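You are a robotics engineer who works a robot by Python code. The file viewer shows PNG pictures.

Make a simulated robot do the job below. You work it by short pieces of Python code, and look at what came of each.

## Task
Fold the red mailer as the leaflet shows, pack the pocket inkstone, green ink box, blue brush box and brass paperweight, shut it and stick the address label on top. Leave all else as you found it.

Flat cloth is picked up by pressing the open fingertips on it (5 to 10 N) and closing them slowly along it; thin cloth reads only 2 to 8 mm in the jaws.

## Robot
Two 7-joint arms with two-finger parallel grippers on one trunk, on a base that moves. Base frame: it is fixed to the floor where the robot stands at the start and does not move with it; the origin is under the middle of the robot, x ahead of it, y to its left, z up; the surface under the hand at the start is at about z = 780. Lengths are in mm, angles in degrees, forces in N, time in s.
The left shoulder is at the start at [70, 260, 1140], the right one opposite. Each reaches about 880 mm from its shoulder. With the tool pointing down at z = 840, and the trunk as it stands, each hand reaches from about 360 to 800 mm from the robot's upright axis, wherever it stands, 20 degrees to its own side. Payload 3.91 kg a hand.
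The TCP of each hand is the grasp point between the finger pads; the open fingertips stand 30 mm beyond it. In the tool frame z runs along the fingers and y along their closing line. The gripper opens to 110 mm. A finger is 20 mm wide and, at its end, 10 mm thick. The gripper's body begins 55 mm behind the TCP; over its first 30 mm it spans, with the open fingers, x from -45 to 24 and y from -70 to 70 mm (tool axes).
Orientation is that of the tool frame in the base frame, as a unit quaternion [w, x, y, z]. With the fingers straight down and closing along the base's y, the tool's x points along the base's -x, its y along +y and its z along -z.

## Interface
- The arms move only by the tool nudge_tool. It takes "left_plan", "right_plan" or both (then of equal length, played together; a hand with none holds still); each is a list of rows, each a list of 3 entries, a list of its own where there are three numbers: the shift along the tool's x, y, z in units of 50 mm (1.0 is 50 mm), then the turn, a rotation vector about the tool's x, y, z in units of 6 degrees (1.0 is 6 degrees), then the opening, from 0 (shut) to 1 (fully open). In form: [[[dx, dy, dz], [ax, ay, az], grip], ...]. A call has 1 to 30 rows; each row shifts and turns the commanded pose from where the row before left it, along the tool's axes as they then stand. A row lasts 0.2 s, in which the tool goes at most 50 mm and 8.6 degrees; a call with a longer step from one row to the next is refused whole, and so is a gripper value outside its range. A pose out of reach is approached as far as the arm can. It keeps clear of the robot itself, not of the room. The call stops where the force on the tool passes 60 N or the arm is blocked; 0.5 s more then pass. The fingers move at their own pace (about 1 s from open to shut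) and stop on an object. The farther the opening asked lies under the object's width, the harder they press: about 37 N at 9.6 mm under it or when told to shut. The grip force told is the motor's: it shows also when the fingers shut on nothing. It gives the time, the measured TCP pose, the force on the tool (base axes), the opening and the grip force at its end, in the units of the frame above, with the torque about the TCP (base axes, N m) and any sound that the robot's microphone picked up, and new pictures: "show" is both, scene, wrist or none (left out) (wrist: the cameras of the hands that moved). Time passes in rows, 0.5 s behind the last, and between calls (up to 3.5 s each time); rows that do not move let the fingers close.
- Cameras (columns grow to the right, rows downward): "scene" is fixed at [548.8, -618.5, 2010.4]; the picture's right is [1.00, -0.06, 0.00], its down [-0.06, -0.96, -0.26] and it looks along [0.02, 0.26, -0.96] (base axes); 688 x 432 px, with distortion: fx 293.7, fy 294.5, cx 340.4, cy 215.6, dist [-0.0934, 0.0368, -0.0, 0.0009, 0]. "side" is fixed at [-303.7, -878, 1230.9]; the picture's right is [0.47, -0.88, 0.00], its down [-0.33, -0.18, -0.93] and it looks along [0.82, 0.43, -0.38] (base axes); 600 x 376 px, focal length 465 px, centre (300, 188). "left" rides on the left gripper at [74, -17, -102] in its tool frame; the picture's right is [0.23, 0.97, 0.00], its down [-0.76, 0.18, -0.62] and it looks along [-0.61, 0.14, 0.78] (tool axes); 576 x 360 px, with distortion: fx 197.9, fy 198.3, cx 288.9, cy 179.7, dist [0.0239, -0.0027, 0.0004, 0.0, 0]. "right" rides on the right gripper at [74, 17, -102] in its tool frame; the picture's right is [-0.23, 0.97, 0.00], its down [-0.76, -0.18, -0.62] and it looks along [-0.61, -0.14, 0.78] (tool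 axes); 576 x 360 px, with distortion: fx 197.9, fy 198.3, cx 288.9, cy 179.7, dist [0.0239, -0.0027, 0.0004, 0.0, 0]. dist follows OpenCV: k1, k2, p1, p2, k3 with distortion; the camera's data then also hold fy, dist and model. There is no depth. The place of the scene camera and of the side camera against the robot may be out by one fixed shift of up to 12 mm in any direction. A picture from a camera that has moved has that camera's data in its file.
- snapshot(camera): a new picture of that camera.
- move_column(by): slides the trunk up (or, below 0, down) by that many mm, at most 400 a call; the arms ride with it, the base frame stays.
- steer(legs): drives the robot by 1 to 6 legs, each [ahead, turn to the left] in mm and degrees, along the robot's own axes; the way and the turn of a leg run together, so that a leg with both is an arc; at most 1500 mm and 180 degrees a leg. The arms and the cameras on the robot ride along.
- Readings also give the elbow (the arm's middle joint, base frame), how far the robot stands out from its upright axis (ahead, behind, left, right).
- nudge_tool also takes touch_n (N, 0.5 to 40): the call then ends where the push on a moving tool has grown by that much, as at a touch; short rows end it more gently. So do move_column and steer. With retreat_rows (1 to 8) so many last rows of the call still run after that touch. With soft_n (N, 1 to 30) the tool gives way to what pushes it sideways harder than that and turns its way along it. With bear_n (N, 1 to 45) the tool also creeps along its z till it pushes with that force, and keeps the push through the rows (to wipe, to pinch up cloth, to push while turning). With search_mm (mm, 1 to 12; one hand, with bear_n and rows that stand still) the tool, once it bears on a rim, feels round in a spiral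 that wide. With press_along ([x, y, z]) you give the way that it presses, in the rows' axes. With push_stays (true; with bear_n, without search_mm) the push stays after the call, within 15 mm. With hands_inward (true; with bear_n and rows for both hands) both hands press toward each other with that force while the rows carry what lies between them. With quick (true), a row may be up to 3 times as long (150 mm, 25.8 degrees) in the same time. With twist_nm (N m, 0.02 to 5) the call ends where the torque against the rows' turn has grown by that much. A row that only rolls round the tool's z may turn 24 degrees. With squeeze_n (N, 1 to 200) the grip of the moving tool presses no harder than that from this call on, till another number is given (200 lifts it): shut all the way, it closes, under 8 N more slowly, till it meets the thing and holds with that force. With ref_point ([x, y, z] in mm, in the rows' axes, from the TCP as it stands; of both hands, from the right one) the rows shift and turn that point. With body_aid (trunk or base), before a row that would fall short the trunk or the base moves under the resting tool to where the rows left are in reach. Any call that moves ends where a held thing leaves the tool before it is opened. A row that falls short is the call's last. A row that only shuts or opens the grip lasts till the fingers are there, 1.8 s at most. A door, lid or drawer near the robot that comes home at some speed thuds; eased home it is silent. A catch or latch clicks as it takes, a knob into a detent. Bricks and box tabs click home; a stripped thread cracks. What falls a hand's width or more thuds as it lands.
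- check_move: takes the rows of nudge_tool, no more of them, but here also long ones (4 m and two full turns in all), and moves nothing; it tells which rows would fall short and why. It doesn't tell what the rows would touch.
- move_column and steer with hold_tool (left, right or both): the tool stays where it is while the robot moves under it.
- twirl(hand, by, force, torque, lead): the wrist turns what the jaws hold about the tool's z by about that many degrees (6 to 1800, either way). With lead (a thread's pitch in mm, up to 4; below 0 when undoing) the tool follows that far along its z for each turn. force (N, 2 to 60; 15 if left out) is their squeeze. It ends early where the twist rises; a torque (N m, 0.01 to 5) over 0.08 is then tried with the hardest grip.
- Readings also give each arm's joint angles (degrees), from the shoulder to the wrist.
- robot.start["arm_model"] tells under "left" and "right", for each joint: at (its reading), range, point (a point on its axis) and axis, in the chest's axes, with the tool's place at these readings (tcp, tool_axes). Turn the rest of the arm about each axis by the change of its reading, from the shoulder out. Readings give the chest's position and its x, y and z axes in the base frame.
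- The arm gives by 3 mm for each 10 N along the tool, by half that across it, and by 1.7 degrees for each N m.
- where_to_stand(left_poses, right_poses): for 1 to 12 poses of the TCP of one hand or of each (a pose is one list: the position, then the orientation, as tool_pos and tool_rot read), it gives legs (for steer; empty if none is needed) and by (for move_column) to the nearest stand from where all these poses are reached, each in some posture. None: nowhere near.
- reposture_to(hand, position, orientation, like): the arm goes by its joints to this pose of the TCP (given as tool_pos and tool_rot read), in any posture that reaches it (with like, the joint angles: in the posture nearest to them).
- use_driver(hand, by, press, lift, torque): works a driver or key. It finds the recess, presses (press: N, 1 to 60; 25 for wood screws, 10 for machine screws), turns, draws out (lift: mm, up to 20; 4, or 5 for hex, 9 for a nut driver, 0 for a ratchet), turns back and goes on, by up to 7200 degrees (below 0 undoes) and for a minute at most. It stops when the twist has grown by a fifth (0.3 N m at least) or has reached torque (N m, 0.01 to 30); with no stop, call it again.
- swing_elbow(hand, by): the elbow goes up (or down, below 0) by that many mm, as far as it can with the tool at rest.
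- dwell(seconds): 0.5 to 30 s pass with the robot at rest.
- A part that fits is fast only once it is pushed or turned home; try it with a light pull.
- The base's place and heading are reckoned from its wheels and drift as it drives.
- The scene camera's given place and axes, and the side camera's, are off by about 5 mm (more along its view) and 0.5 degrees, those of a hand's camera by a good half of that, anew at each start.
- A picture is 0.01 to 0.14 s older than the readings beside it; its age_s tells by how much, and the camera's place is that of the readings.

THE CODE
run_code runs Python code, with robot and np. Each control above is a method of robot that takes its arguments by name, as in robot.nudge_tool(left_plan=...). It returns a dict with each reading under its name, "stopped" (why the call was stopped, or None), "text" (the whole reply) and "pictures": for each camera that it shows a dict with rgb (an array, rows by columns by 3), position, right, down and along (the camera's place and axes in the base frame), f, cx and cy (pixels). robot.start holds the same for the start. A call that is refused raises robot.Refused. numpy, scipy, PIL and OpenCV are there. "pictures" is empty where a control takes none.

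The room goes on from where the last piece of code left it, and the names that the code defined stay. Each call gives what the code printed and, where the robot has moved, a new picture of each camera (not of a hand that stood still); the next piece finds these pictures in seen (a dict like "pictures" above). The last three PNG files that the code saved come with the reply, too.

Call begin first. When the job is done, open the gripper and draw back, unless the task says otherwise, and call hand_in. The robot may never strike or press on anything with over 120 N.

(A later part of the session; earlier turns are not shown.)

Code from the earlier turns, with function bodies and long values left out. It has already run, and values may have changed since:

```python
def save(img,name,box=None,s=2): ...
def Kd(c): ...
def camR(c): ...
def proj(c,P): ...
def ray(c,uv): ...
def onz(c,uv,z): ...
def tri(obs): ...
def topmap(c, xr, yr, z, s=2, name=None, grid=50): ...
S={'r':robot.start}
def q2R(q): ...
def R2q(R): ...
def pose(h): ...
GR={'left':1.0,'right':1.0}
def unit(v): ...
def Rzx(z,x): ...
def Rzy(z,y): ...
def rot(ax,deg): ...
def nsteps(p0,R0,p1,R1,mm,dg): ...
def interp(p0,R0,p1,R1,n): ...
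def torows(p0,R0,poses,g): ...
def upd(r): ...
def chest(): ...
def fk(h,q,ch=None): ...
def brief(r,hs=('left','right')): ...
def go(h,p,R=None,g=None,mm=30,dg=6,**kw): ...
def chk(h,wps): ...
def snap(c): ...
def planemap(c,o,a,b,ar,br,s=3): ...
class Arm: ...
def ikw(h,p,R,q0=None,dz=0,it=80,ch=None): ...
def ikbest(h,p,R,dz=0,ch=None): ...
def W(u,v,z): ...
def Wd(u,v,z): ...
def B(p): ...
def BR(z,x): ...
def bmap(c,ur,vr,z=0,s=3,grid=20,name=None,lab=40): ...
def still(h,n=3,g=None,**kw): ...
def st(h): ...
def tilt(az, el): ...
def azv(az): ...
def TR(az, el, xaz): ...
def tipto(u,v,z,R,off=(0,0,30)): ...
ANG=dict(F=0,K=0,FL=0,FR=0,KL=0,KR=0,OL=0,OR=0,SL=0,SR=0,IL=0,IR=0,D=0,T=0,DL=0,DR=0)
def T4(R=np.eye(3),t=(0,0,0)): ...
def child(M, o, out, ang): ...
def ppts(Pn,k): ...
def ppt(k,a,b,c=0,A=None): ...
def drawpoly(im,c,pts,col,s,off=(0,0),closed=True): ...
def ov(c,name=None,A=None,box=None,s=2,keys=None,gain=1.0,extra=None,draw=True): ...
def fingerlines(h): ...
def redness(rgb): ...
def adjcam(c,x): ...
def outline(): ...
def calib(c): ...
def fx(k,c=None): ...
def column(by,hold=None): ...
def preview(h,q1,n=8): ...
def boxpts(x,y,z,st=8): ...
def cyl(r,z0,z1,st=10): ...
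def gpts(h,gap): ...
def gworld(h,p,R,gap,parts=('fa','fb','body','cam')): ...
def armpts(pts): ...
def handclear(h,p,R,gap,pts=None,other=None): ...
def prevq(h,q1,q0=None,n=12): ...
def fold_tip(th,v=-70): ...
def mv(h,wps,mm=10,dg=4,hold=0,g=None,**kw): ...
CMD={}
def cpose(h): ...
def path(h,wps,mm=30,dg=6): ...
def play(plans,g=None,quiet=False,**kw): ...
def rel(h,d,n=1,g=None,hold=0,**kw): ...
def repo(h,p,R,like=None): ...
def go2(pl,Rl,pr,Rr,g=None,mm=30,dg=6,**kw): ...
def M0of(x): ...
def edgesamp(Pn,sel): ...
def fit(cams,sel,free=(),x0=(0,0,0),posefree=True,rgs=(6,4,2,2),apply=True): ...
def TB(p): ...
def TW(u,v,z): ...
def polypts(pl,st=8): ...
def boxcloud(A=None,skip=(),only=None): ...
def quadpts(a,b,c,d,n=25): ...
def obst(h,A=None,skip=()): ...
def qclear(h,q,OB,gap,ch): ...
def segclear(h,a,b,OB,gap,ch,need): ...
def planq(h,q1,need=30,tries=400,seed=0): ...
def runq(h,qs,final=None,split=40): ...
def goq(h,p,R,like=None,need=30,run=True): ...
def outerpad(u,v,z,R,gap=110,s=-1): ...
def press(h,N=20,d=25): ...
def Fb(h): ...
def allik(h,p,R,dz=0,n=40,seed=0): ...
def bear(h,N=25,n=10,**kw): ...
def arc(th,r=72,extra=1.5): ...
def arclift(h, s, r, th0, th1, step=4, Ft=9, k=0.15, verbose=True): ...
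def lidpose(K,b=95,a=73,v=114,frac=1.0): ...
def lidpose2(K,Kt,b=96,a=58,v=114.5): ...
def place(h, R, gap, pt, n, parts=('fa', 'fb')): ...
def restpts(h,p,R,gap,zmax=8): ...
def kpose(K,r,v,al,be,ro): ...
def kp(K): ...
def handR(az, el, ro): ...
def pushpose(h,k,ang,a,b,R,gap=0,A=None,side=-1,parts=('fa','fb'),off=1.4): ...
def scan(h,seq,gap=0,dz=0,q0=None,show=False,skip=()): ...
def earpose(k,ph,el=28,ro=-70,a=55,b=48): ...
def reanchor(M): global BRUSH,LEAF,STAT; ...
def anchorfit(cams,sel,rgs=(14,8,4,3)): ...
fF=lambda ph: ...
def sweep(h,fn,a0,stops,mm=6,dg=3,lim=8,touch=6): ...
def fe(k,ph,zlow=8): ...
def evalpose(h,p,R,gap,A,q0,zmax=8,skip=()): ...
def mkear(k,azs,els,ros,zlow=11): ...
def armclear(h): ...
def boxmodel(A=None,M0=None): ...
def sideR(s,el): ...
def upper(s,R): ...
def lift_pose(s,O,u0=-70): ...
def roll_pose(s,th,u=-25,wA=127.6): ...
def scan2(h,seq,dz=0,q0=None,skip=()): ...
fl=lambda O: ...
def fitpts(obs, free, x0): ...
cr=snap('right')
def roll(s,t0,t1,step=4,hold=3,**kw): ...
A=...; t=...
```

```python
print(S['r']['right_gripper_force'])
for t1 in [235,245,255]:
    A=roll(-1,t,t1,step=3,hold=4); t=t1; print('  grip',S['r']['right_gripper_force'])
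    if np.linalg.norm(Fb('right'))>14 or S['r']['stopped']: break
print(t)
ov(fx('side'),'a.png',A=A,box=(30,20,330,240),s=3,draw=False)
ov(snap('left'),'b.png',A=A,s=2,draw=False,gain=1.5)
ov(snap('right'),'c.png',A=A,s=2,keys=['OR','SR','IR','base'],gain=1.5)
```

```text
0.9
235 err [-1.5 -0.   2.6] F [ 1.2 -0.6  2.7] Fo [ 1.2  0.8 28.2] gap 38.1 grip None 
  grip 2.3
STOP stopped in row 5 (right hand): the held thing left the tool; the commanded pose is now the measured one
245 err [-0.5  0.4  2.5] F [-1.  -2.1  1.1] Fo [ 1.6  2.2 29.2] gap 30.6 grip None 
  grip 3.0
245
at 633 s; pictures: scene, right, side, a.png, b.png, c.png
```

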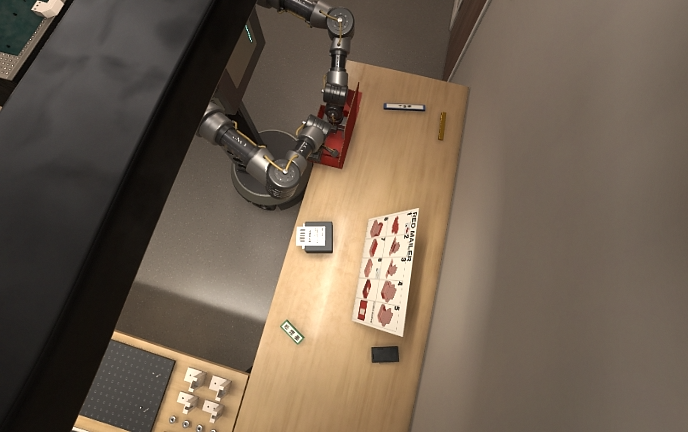

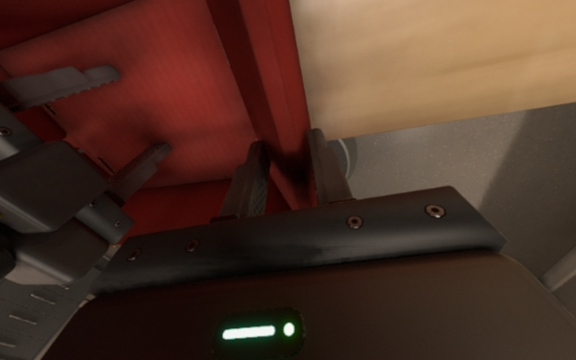

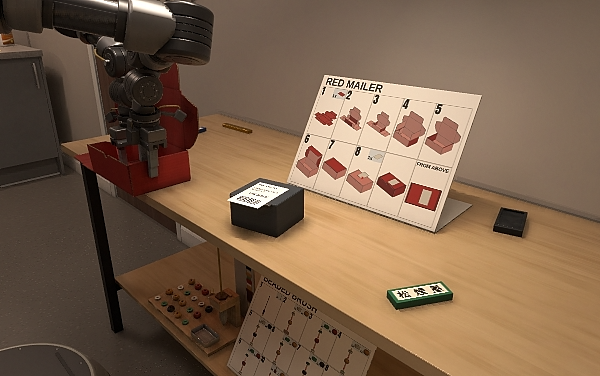

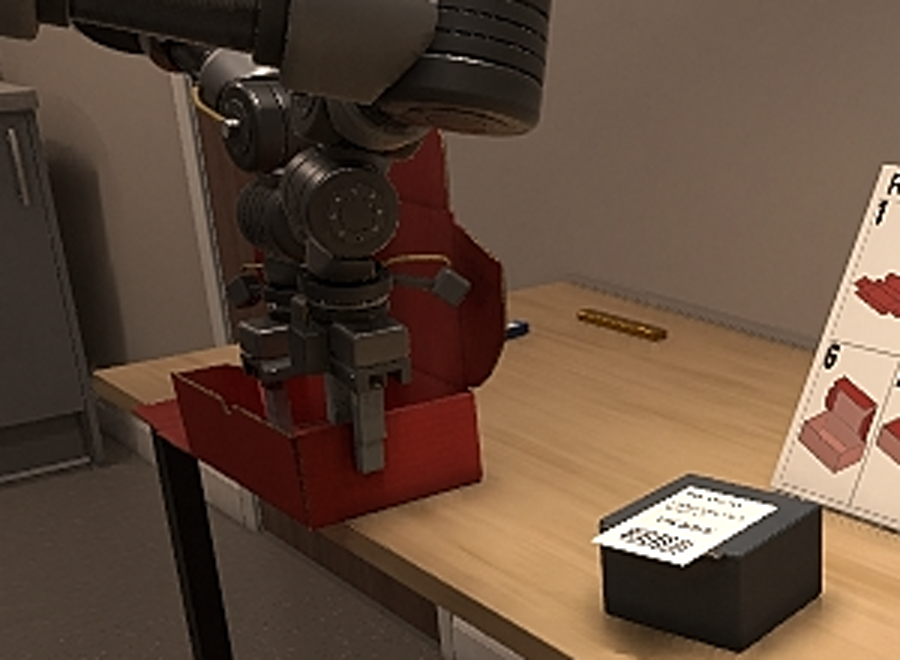

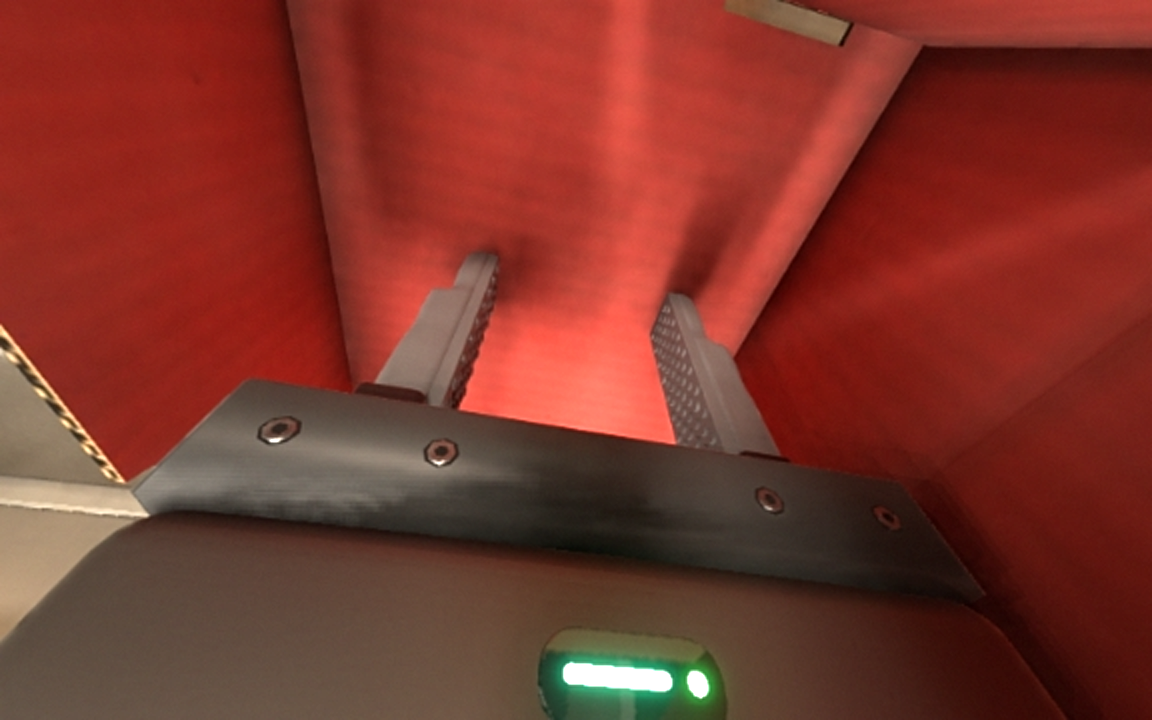

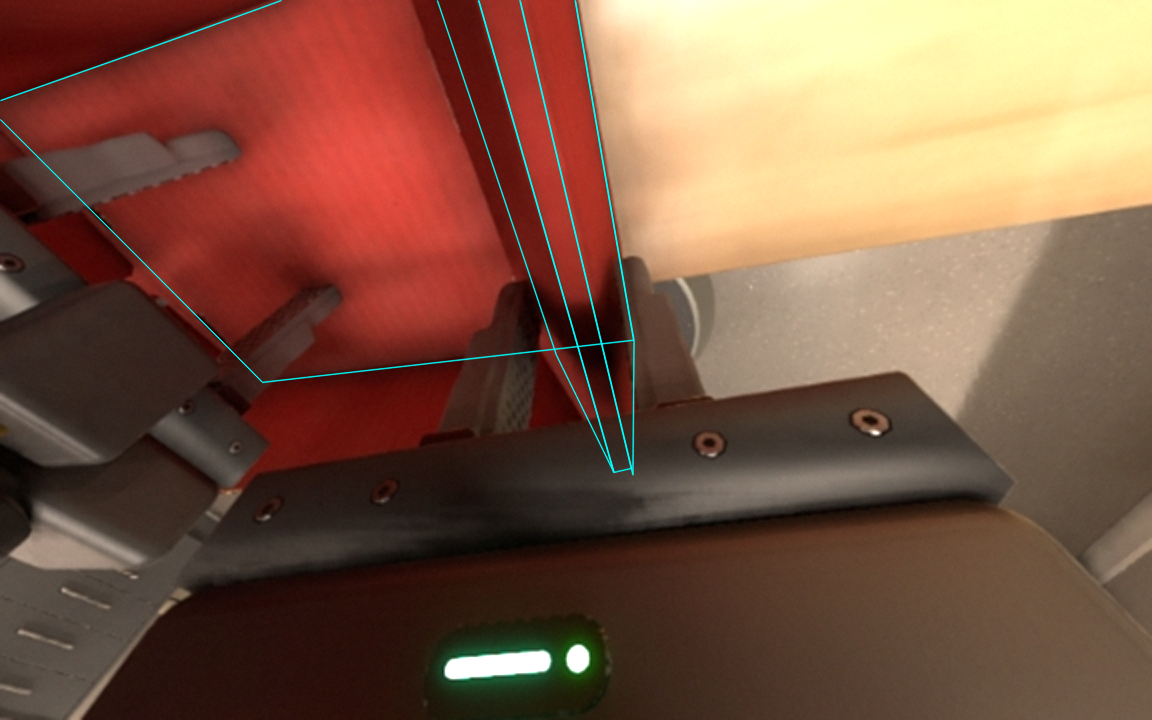

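```python
for t1 in [254,262,270]:
    A=roll(-1,t,t1,step=2.5,hold=4); t=t1; print('  grip',S['r']['right_gripper_force'])
    if np.linalg.norm(Fb('right'))>14: break
print(t); print(S['r']['text'])
ov(fx('side'),'a.png',A=A,box=(30,20,330,240),s=3,draw=False)
ov(snap('right'),'c.png',A=A,s=2,draw=False,gain=1.5)
```

```text
254 err [-0.9  0.7  1.3] F [ 0.8 -1.7  2.4] Fo [-1.2  2.1 28.8] gap 24.2 grip None 
  grip 2.6
262 err [0.4 1.8 3.8] F [-0.7  2.3  7.8] Fo [ 0.7  0.8 29.3] gap 22.2 grip None 
  grip 19.8
270 err [0.3 4.6 5.5] F [1.5 5.2 8.6] Fo [ 0.4  0.9 28.8] gap 21.5 grip None 
  grip 35.1
270
t: 637.0
left_tool_pos: [555.4, 99.5, 814.0]
left_tool_rot: [0.002, 0.812, 0.583, -0.001]
left_wrist_force: [0.7, 0.7, 28.8]
left_mean force: [0.06, 0.29, 29.22]
left_still pressing with: 30
left_moment: [0.13, 0.21, 0.15]
left_finger_gap: 59.8
left_gripper_force: 0.1
left_joint angles: [82.7, -5.4, -118.0, 81.7, -61.9, -3.4, 87.4]
left_elbow: [594.8, 300.4, 1188.9]
right_tool_pos: [476.7, -31.5, 850.4]
right_tool_rot: [-0.014, 0.986, -0.165, 0.005]
right_wrist_force: [3.1, 4.4, 8.6]
right_mean force: [3.52, 4.82, 8.68]
right_moment: [0.66, -0.31, 0.18]
right_finger_gap: 21.5
right_gripper_force: 35.1
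right_joint angles: [81.6, 23.5, -108.4, 110.9, -70.5, -14.9, -3.2]
right_elbow: [403.8, -247.7, 1186.9]
right joints allow a turn about the tool's z of: [170.0, -170.0]
trunk travel left (down, up): [-763.0, 177.0]
robot x, y, heading: [119.2, 250.1, -18.2]
stands out: [528.0, 284.0, 323.0, 453.0]
chest position: [115.0, 250.3, 1251.5]
chest axes: [[0.9513, -0.3083, 0.0025], [0.3083, 0.9513, -0.0009], [-0.0022, 0.0016, 1.0]]
at 637 s; pictures: scene, right, side, a.png, c.png
```

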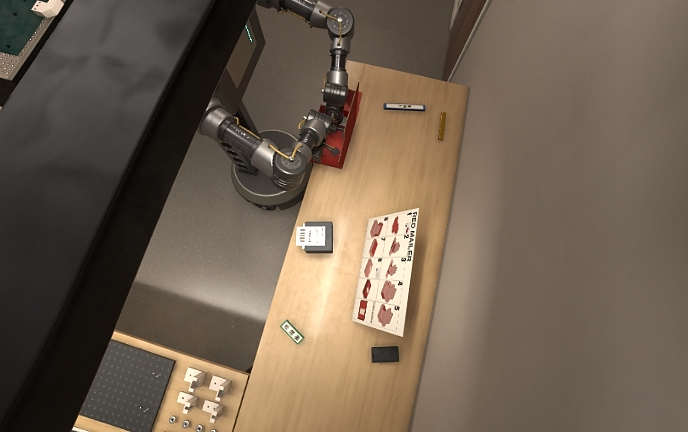

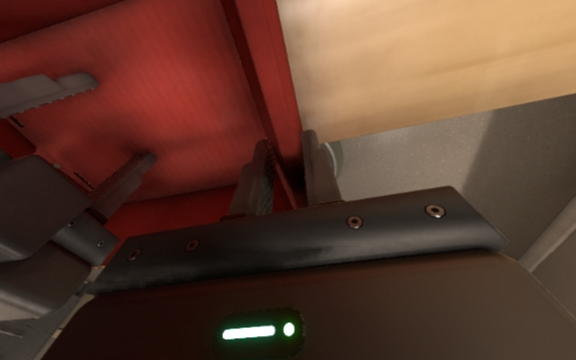

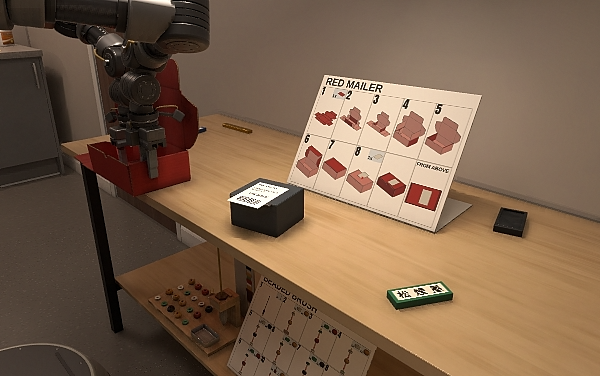

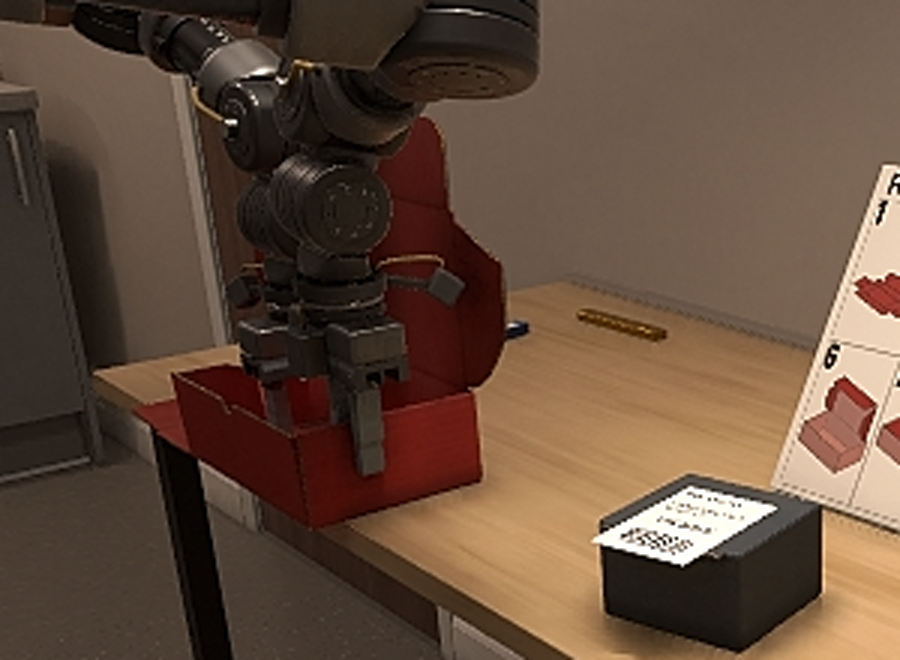

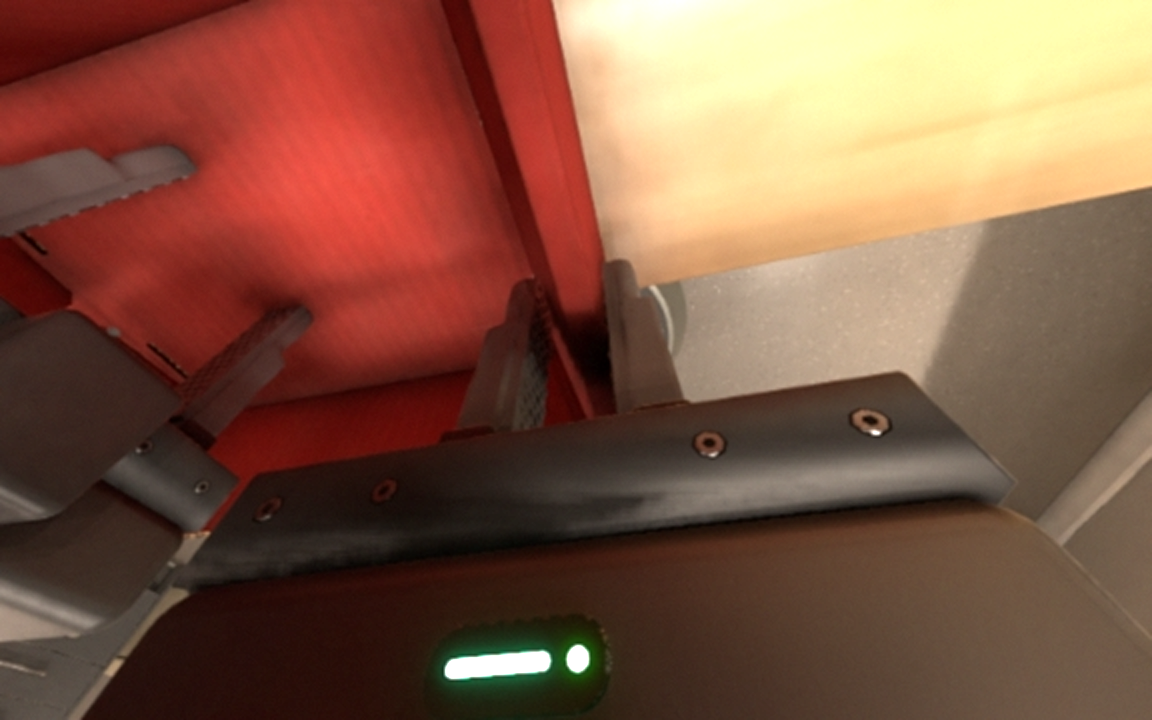

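```python
def info(h):
    r=S['r']; p,R=pose(h); o='left' if h=='right' else 'right'
    extra=[l for l in r['text'].split('\n') if any(w in l for w in ('sound','heard','click','thud','short','microph'))]
    print(h[0],'tip',np.round(B(p+R[:,2]*30),1),'F',np.round(Fb(h),1),'Fo',np.round(Fb(o),1),'gap',r[h+'_finger_gap'],'grip',r[h+'_gripper_force'],extra or '',r['stopped'] or '')
def pinchpose(s,zt,G,el=90,u=-25,wA=127.2):
    h='left' if s>0 else 'right'; R=sideR(s,el)
    yup=R[:,1]*(1 if upper(s,R)=='fa' else -1)
    return W(u,s*wA,zt)+yup*G/2-R[:,2]*30,R
CMD.pop('right',None)
p,R=pinchpose(-1,41,28); play({'right':interp(*cpose('right'),p,R,3)+[(p,R)]*4},g=28/110,quiet=True); info('right')
c1=snap('right')
p,R=pinchpose(-1,41,38); play({'right':interp(*cpose('right'),p,R,3)+[(p,R)]*4},g=38/110,quiet=True); info('right')
c2=snap('right')
ov(c1,'a.png',s=2,draw=False,gain=1.5); ov(c2,'c.png',s=2,draw=False,gain=1.5)
```

```text
r tip [ -25.5 -118.1   36.1] F [-1.   1.   0.2] Fo [ 1.7  1.  29.6] gap 29.0 grip 0.9  
r tip [ -26.1 -113.8   35.7] F [-0.2  0.7  0.5] Fo [ 1.1  2.  29.2] gap 37.7 grip 0.2
at 640 s; pictures: scene, right, side, a.png, c.png
```

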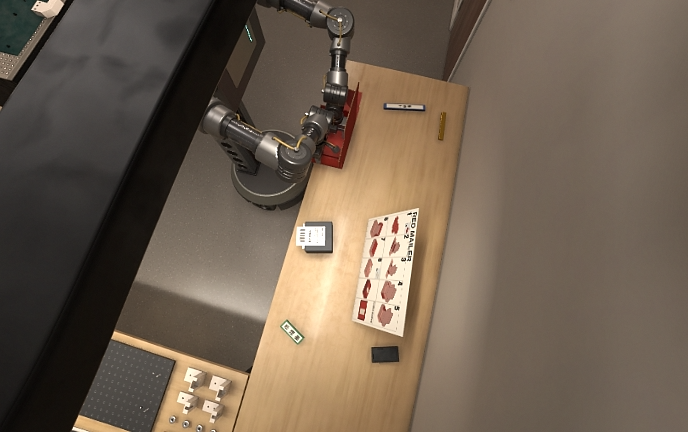

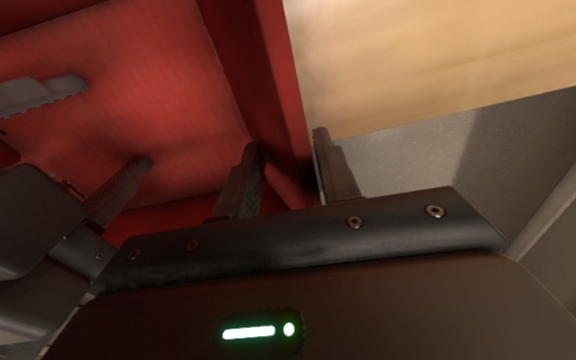

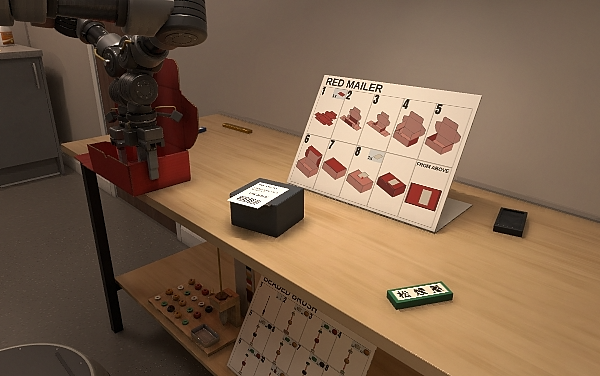

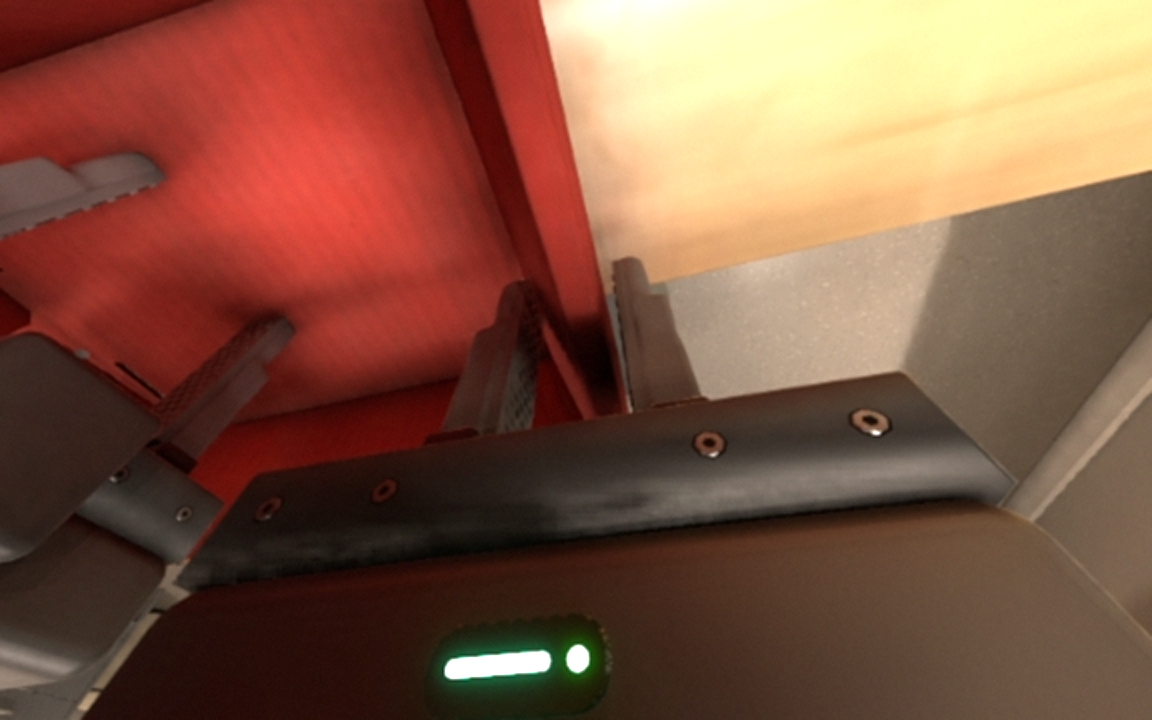

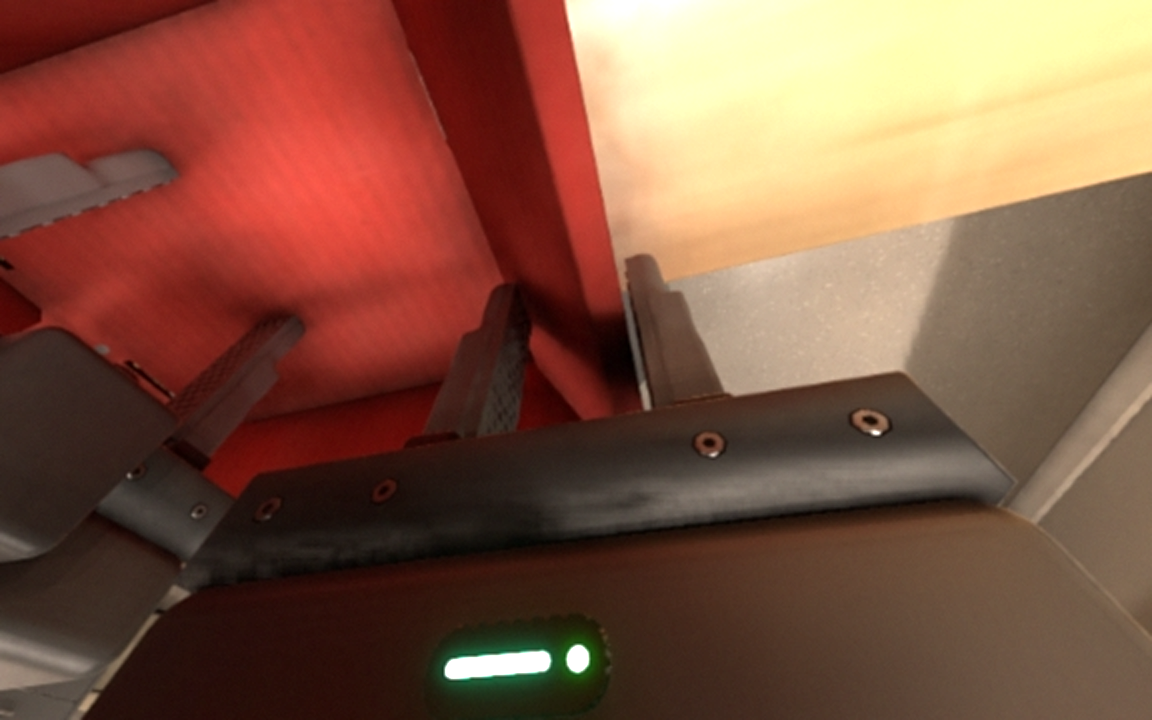

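```python
CMD.pop('right',None)
def pinch2(s,zt,ang,el=90,u=-25,wA=127.0,extra=0):
    # inner fingertip edge at height zt on an inner wall 'ang' deg off vertical; outer pad through the wall's top corner
    h='left' if s>0 else 'right'; R=sideR(s,el)
    yup=R[:,1]*(1 if upper(s,R)=='fa' else -1)
    Pi=W(u,s*(wA-9.5-(85-zt)*np.tan(np.radians(ang))),zt); Po=W(u,s*wA,85 if el>=90 else zt)
    G=(Pi-Po)@yup
    return Pi-yup*G/2-R[:,2]*30,R,max(0,G-extra)
def prow(h,L,hold=3,**kw):
    L=list(L)+[L[-1]]*hold
    p0,R0=cpose(h)
    play({h:[(l[0],l[1]) for l in L]},g={h:[min(1,l[2]/110) for l in L]},quiet=True,**kw); info(h)
p,R,G=pinch2(-1,36,22,93); print(B(p),G)
prow('right',[(a,b,g) for (a,b),g in zip(interp(*cpose('right'),p,R,4),np.linspace(37,G,4))])
prow('right',[pinch2(-1,z,22,93) for z in np.linspace(36,15,8)[1:]])
for a0,a1,e0,e1 in [(22,16,93,92.5),(16,11,92.5,91.5),(11,6,91.5,90.5)]:
    prow('right',[pinch2(-1,15,a,e) for a,e in zip(np.linspace(a0,a1,4)[1:],np.linspace(e0,e1,4)[1:])],hold=4); print('   cmd gap',round(GR['right']*110,1))
    if np.linalg.norm(Fb('right'))>14: break
ov(snap('right'),'c.png',s=2,draw=False,gain=1.5);
```

```text
[ -25.         -112.02162906   66.79159287] 31.821596010858734
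r tip [ -23.  -114.5   35.6] F [ 0.  -2.2  1.2] Fo [ 1.9  2.9 29.1] gap 30.4 grip 2.3  
r tip [ -23.7 -110.2   15.4] F [-0.2 -2.3  1.1] Fo [ 1.2  2.5 30.5] gap 41.5 grip 2.1  
r tip [ -24.5 -111.7   16.5] F [ 1.7 -2.1  0.9] Fo [ 1.6  2.  28.9] gap 33.5 grip 4.6  
   cmd gap 32.6
r tip [ -23.6 -114.3   15.9] F [2.  0.7 4.9] Fo [ 1.5  1.7 29.9] gap 27.8 grip 10.6  
   cmd gap 24.9
r tip [ -24.4 -116.4   16.9] F [-0.3  0.3  8.5] Fo [ 1.6  1.8 28.6] gap 22.2 grip 17.6  
   cmd gap 17.5
at 649 s; pictures: scene, right, side, c.png
```

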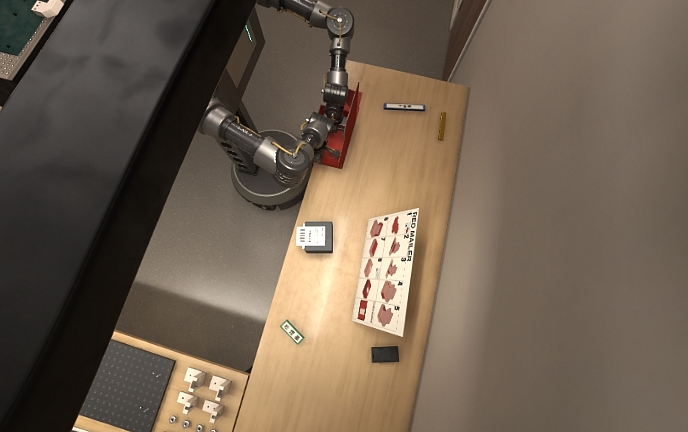

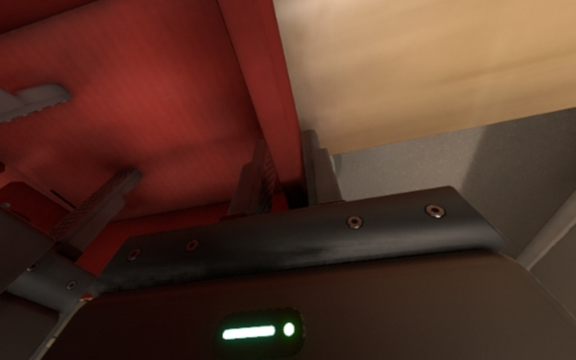

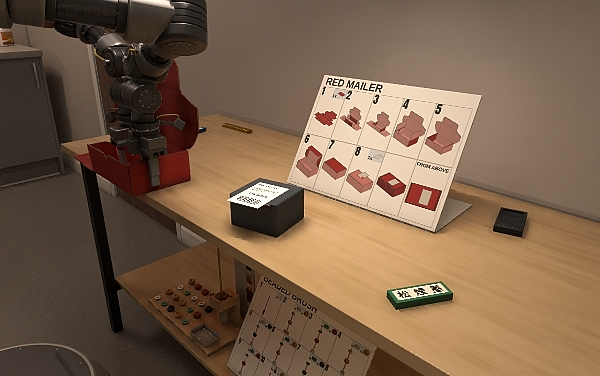

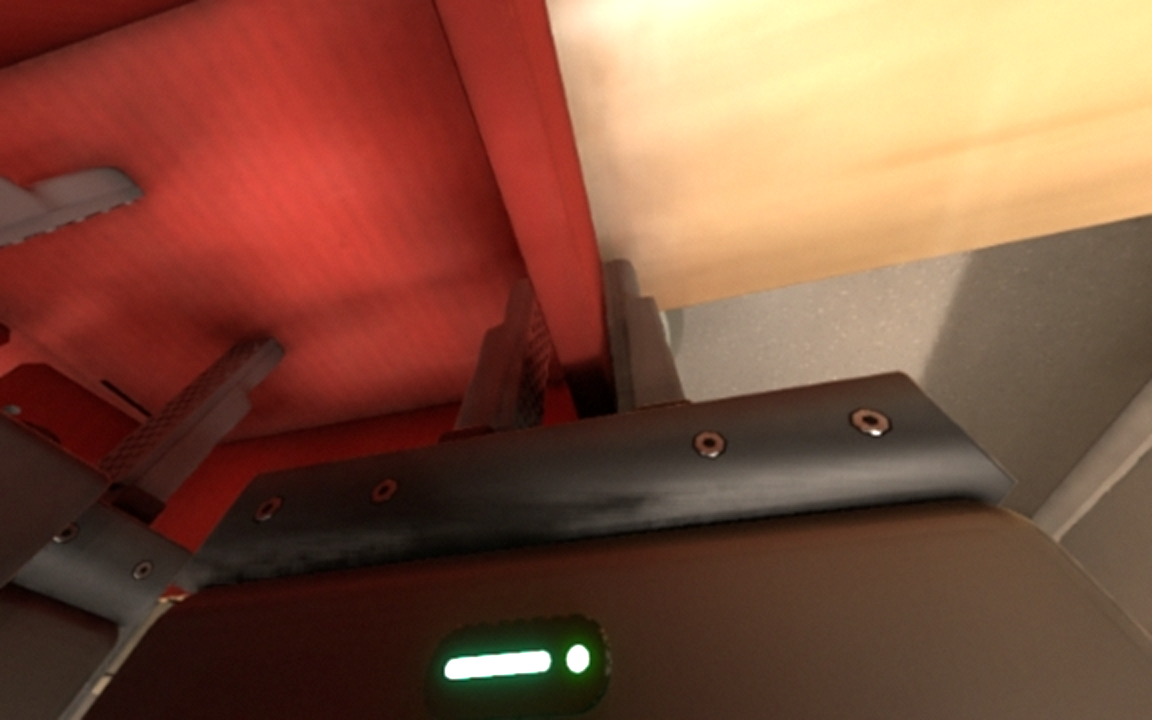

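```python
def lifted(l,dz): return (l[0]+np.array([0,0,dz]),l[1],l[2])
for a,e,dz,ex in [(4,90.3,3,1),(1.5,90,5,2),(0,90,6,5)]:
    l=lifted(pinch2(-1,15,a,e,extra=ex),dz)
    prow('right',[(a_,b_,g_) for (a_,b_),g_ in zip(interp(*cpose('right'),l[0],l[1],3),np.linspace(GR['right']*110,l[2],4)[1:])],hold=5); print('   cmd gap',round(GR['right']*110,1))
    if np.linalg.norm(Fb('right'))>16: break
ov(snap('right'),'c.png',s=2,draw=False,gain=1.5);
```

```text
r tip [ -23.6 -117.3   17.4] F [ 2.8  1.6 -0.5] Fo [ 0.5  1.7 29.7] gap 18.6 grip 17.9  
   cmd gap 13.8
r tip [ -23.  -121.8   18.2] F [ 1.8 -2.4 -5.3] Fo [ 0.4  2.2 30. ] gap 12.6 grip 13.0  
   cmd gap 9.3
r tip [ -24.7 -123.6   18.2] F [ 0.4 -2.7 -6.6] Fo [-1.3  2.6 29.8] gap 8.8 grip 18.3  
   cmd gap 4.5
at 655 s; pictures: scene, right, side, c.png
```

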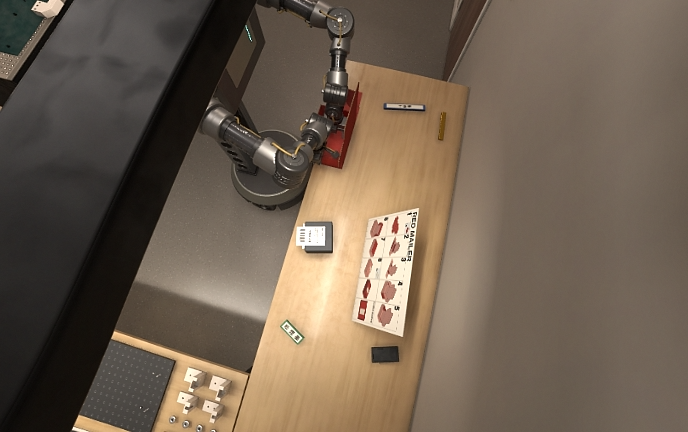

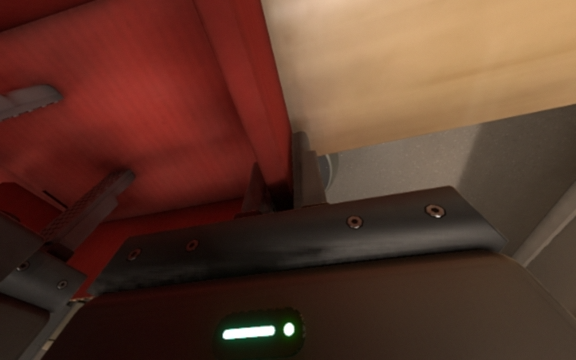

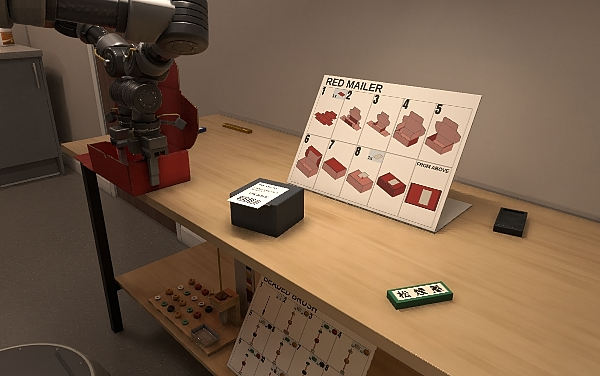

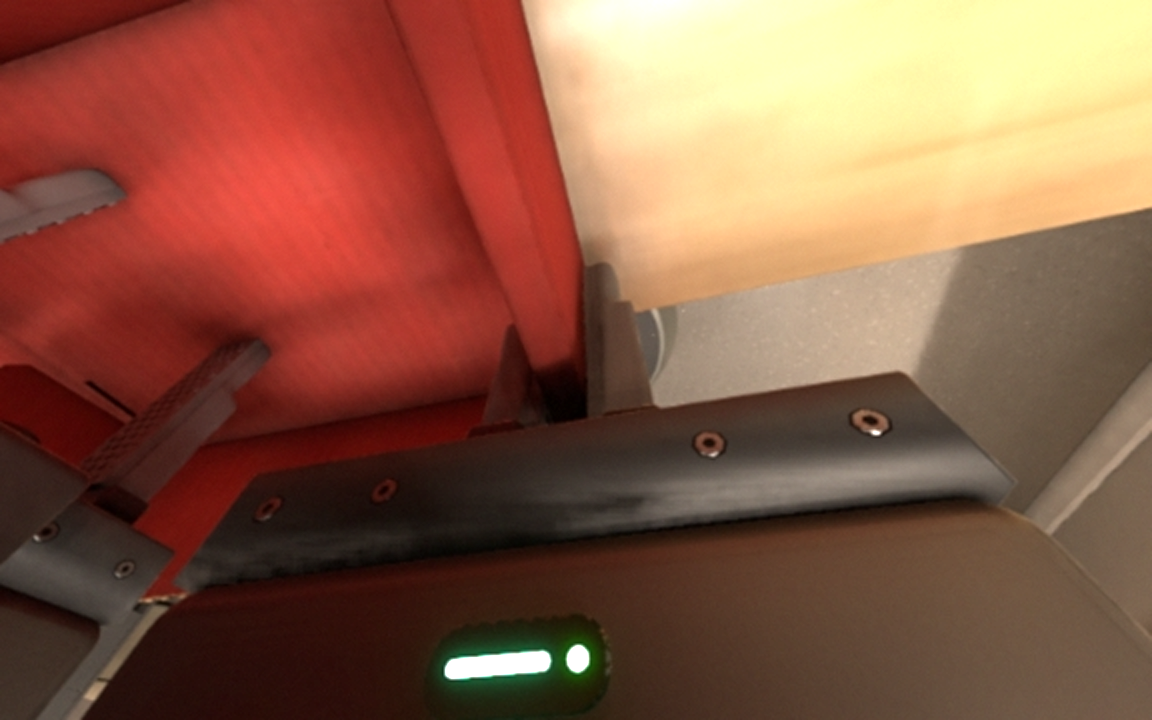

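```python
STD=('t:','left_','right_','left joints','right joints','trunk travel','robot x','stands out','chest ')
def odd(r=None):
    r=r or S['r']; return [l for l in r['text'].split('\n') if l.strip() and not l.startswith(STD)]
print(odd())
l=lifted(pinch2(-1,15,0,90,extra=5),-1)
prow('right',[(a_,b_,l[2]) for (a_,b_) in interp(*cpose('right'),l[0],l[1],4)],hold=4); print(odd())
for G in [8,11,14]:
    still('right',5,g=G/110); info('right'); print(odd())
ov(snap('right'),'c.png',s=2,draw=False,gain=1.5);
```

```text
[]
r tip [ -24.6 -123.5   18.1] F [-1.2 -3.2 10.8] Fo [ 0.3  2.6 29.3] gap 8.8 grip 18.2  
[]
r tip [ -24.6 -123.5   18.1] F [-0.5 -1.3  0.3] Fo [-0.3  3.3 29.5] gap 9.4 grip 5.0  
[]
r tip [ -24.5 -123.3   18.3] F [ 0.1 -0.8  0. ] Fo [-1.   3.7 29.4] gap 10.8 grip 0.5 ['heard: click, click'] 
['heard: click, click']
r tip [ -22.6 -123.    18.8] F [-0.3 -0.2  0.1] Fo [-0.4  1.8 29.2] gap 13.8 grip 0.1  
[]
at 660 s; pictures: scene, right, side, c.png
```

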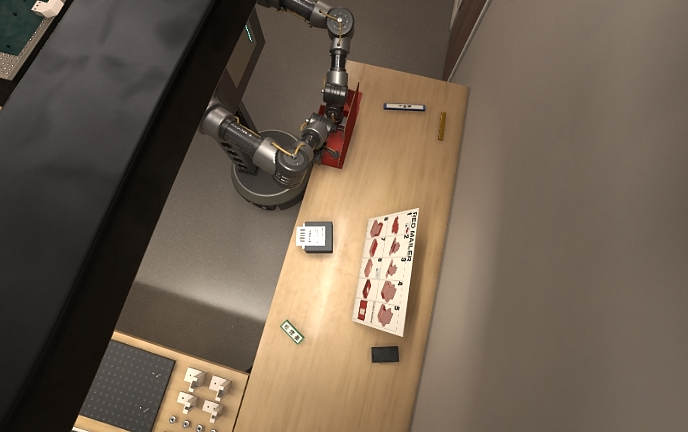

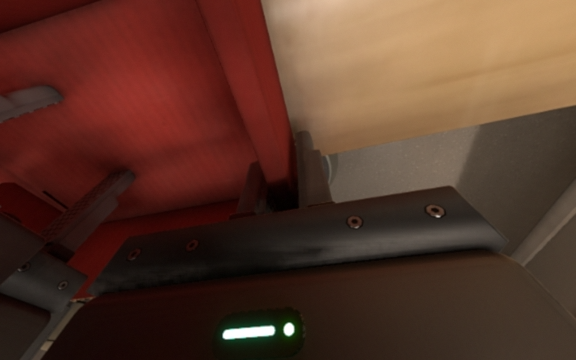

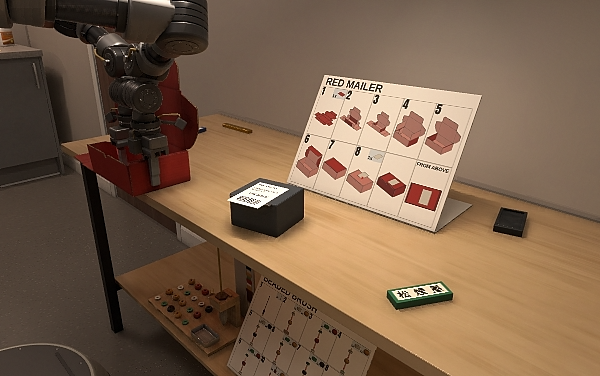

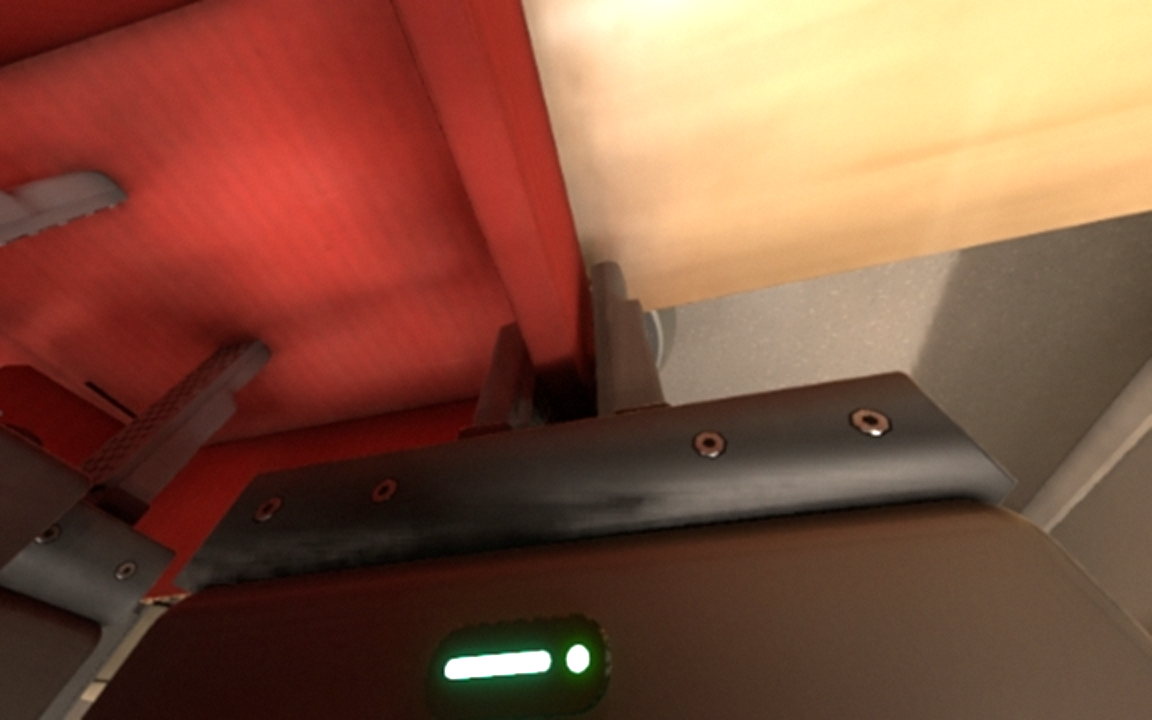

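```python
def upd(r):
    S['r']=r
    o=[l for l in r['text'].split('\n') if l.startswith('heard')]
    if o: print('   >>',r['t'],o)
    return r
still('right',4,g=40/110); info('right')
ANG.update(OR=90,SR=90,IR=90)
rel('right',(0,0,110),n=6,hold=2); info('right')
ov(fx('side'),'a.png',box=(30,20,330,240),s=3,draw=False)
ov(fx('scene'),'b.png',box=(280,70,390,220),s=5,draw=False)
ov(snap('right'),'c.png',s=2,gain=1.5);
```

```text
r tip [ -23.8 -123.4   17.5] F [ 0.5  0.3 -0.5] Fo [-0.6  2.  29.9] gap 39.6 grip 0.0  
r tip [ -22.5 -121.1  125. ] F [-0.3  0.4  0.4] Fo [-1.4  1.8 30.4] gap 39.6 grip 0.0
at 663 s; pictures: scene, right, side, a.png, b.png, c.png
```

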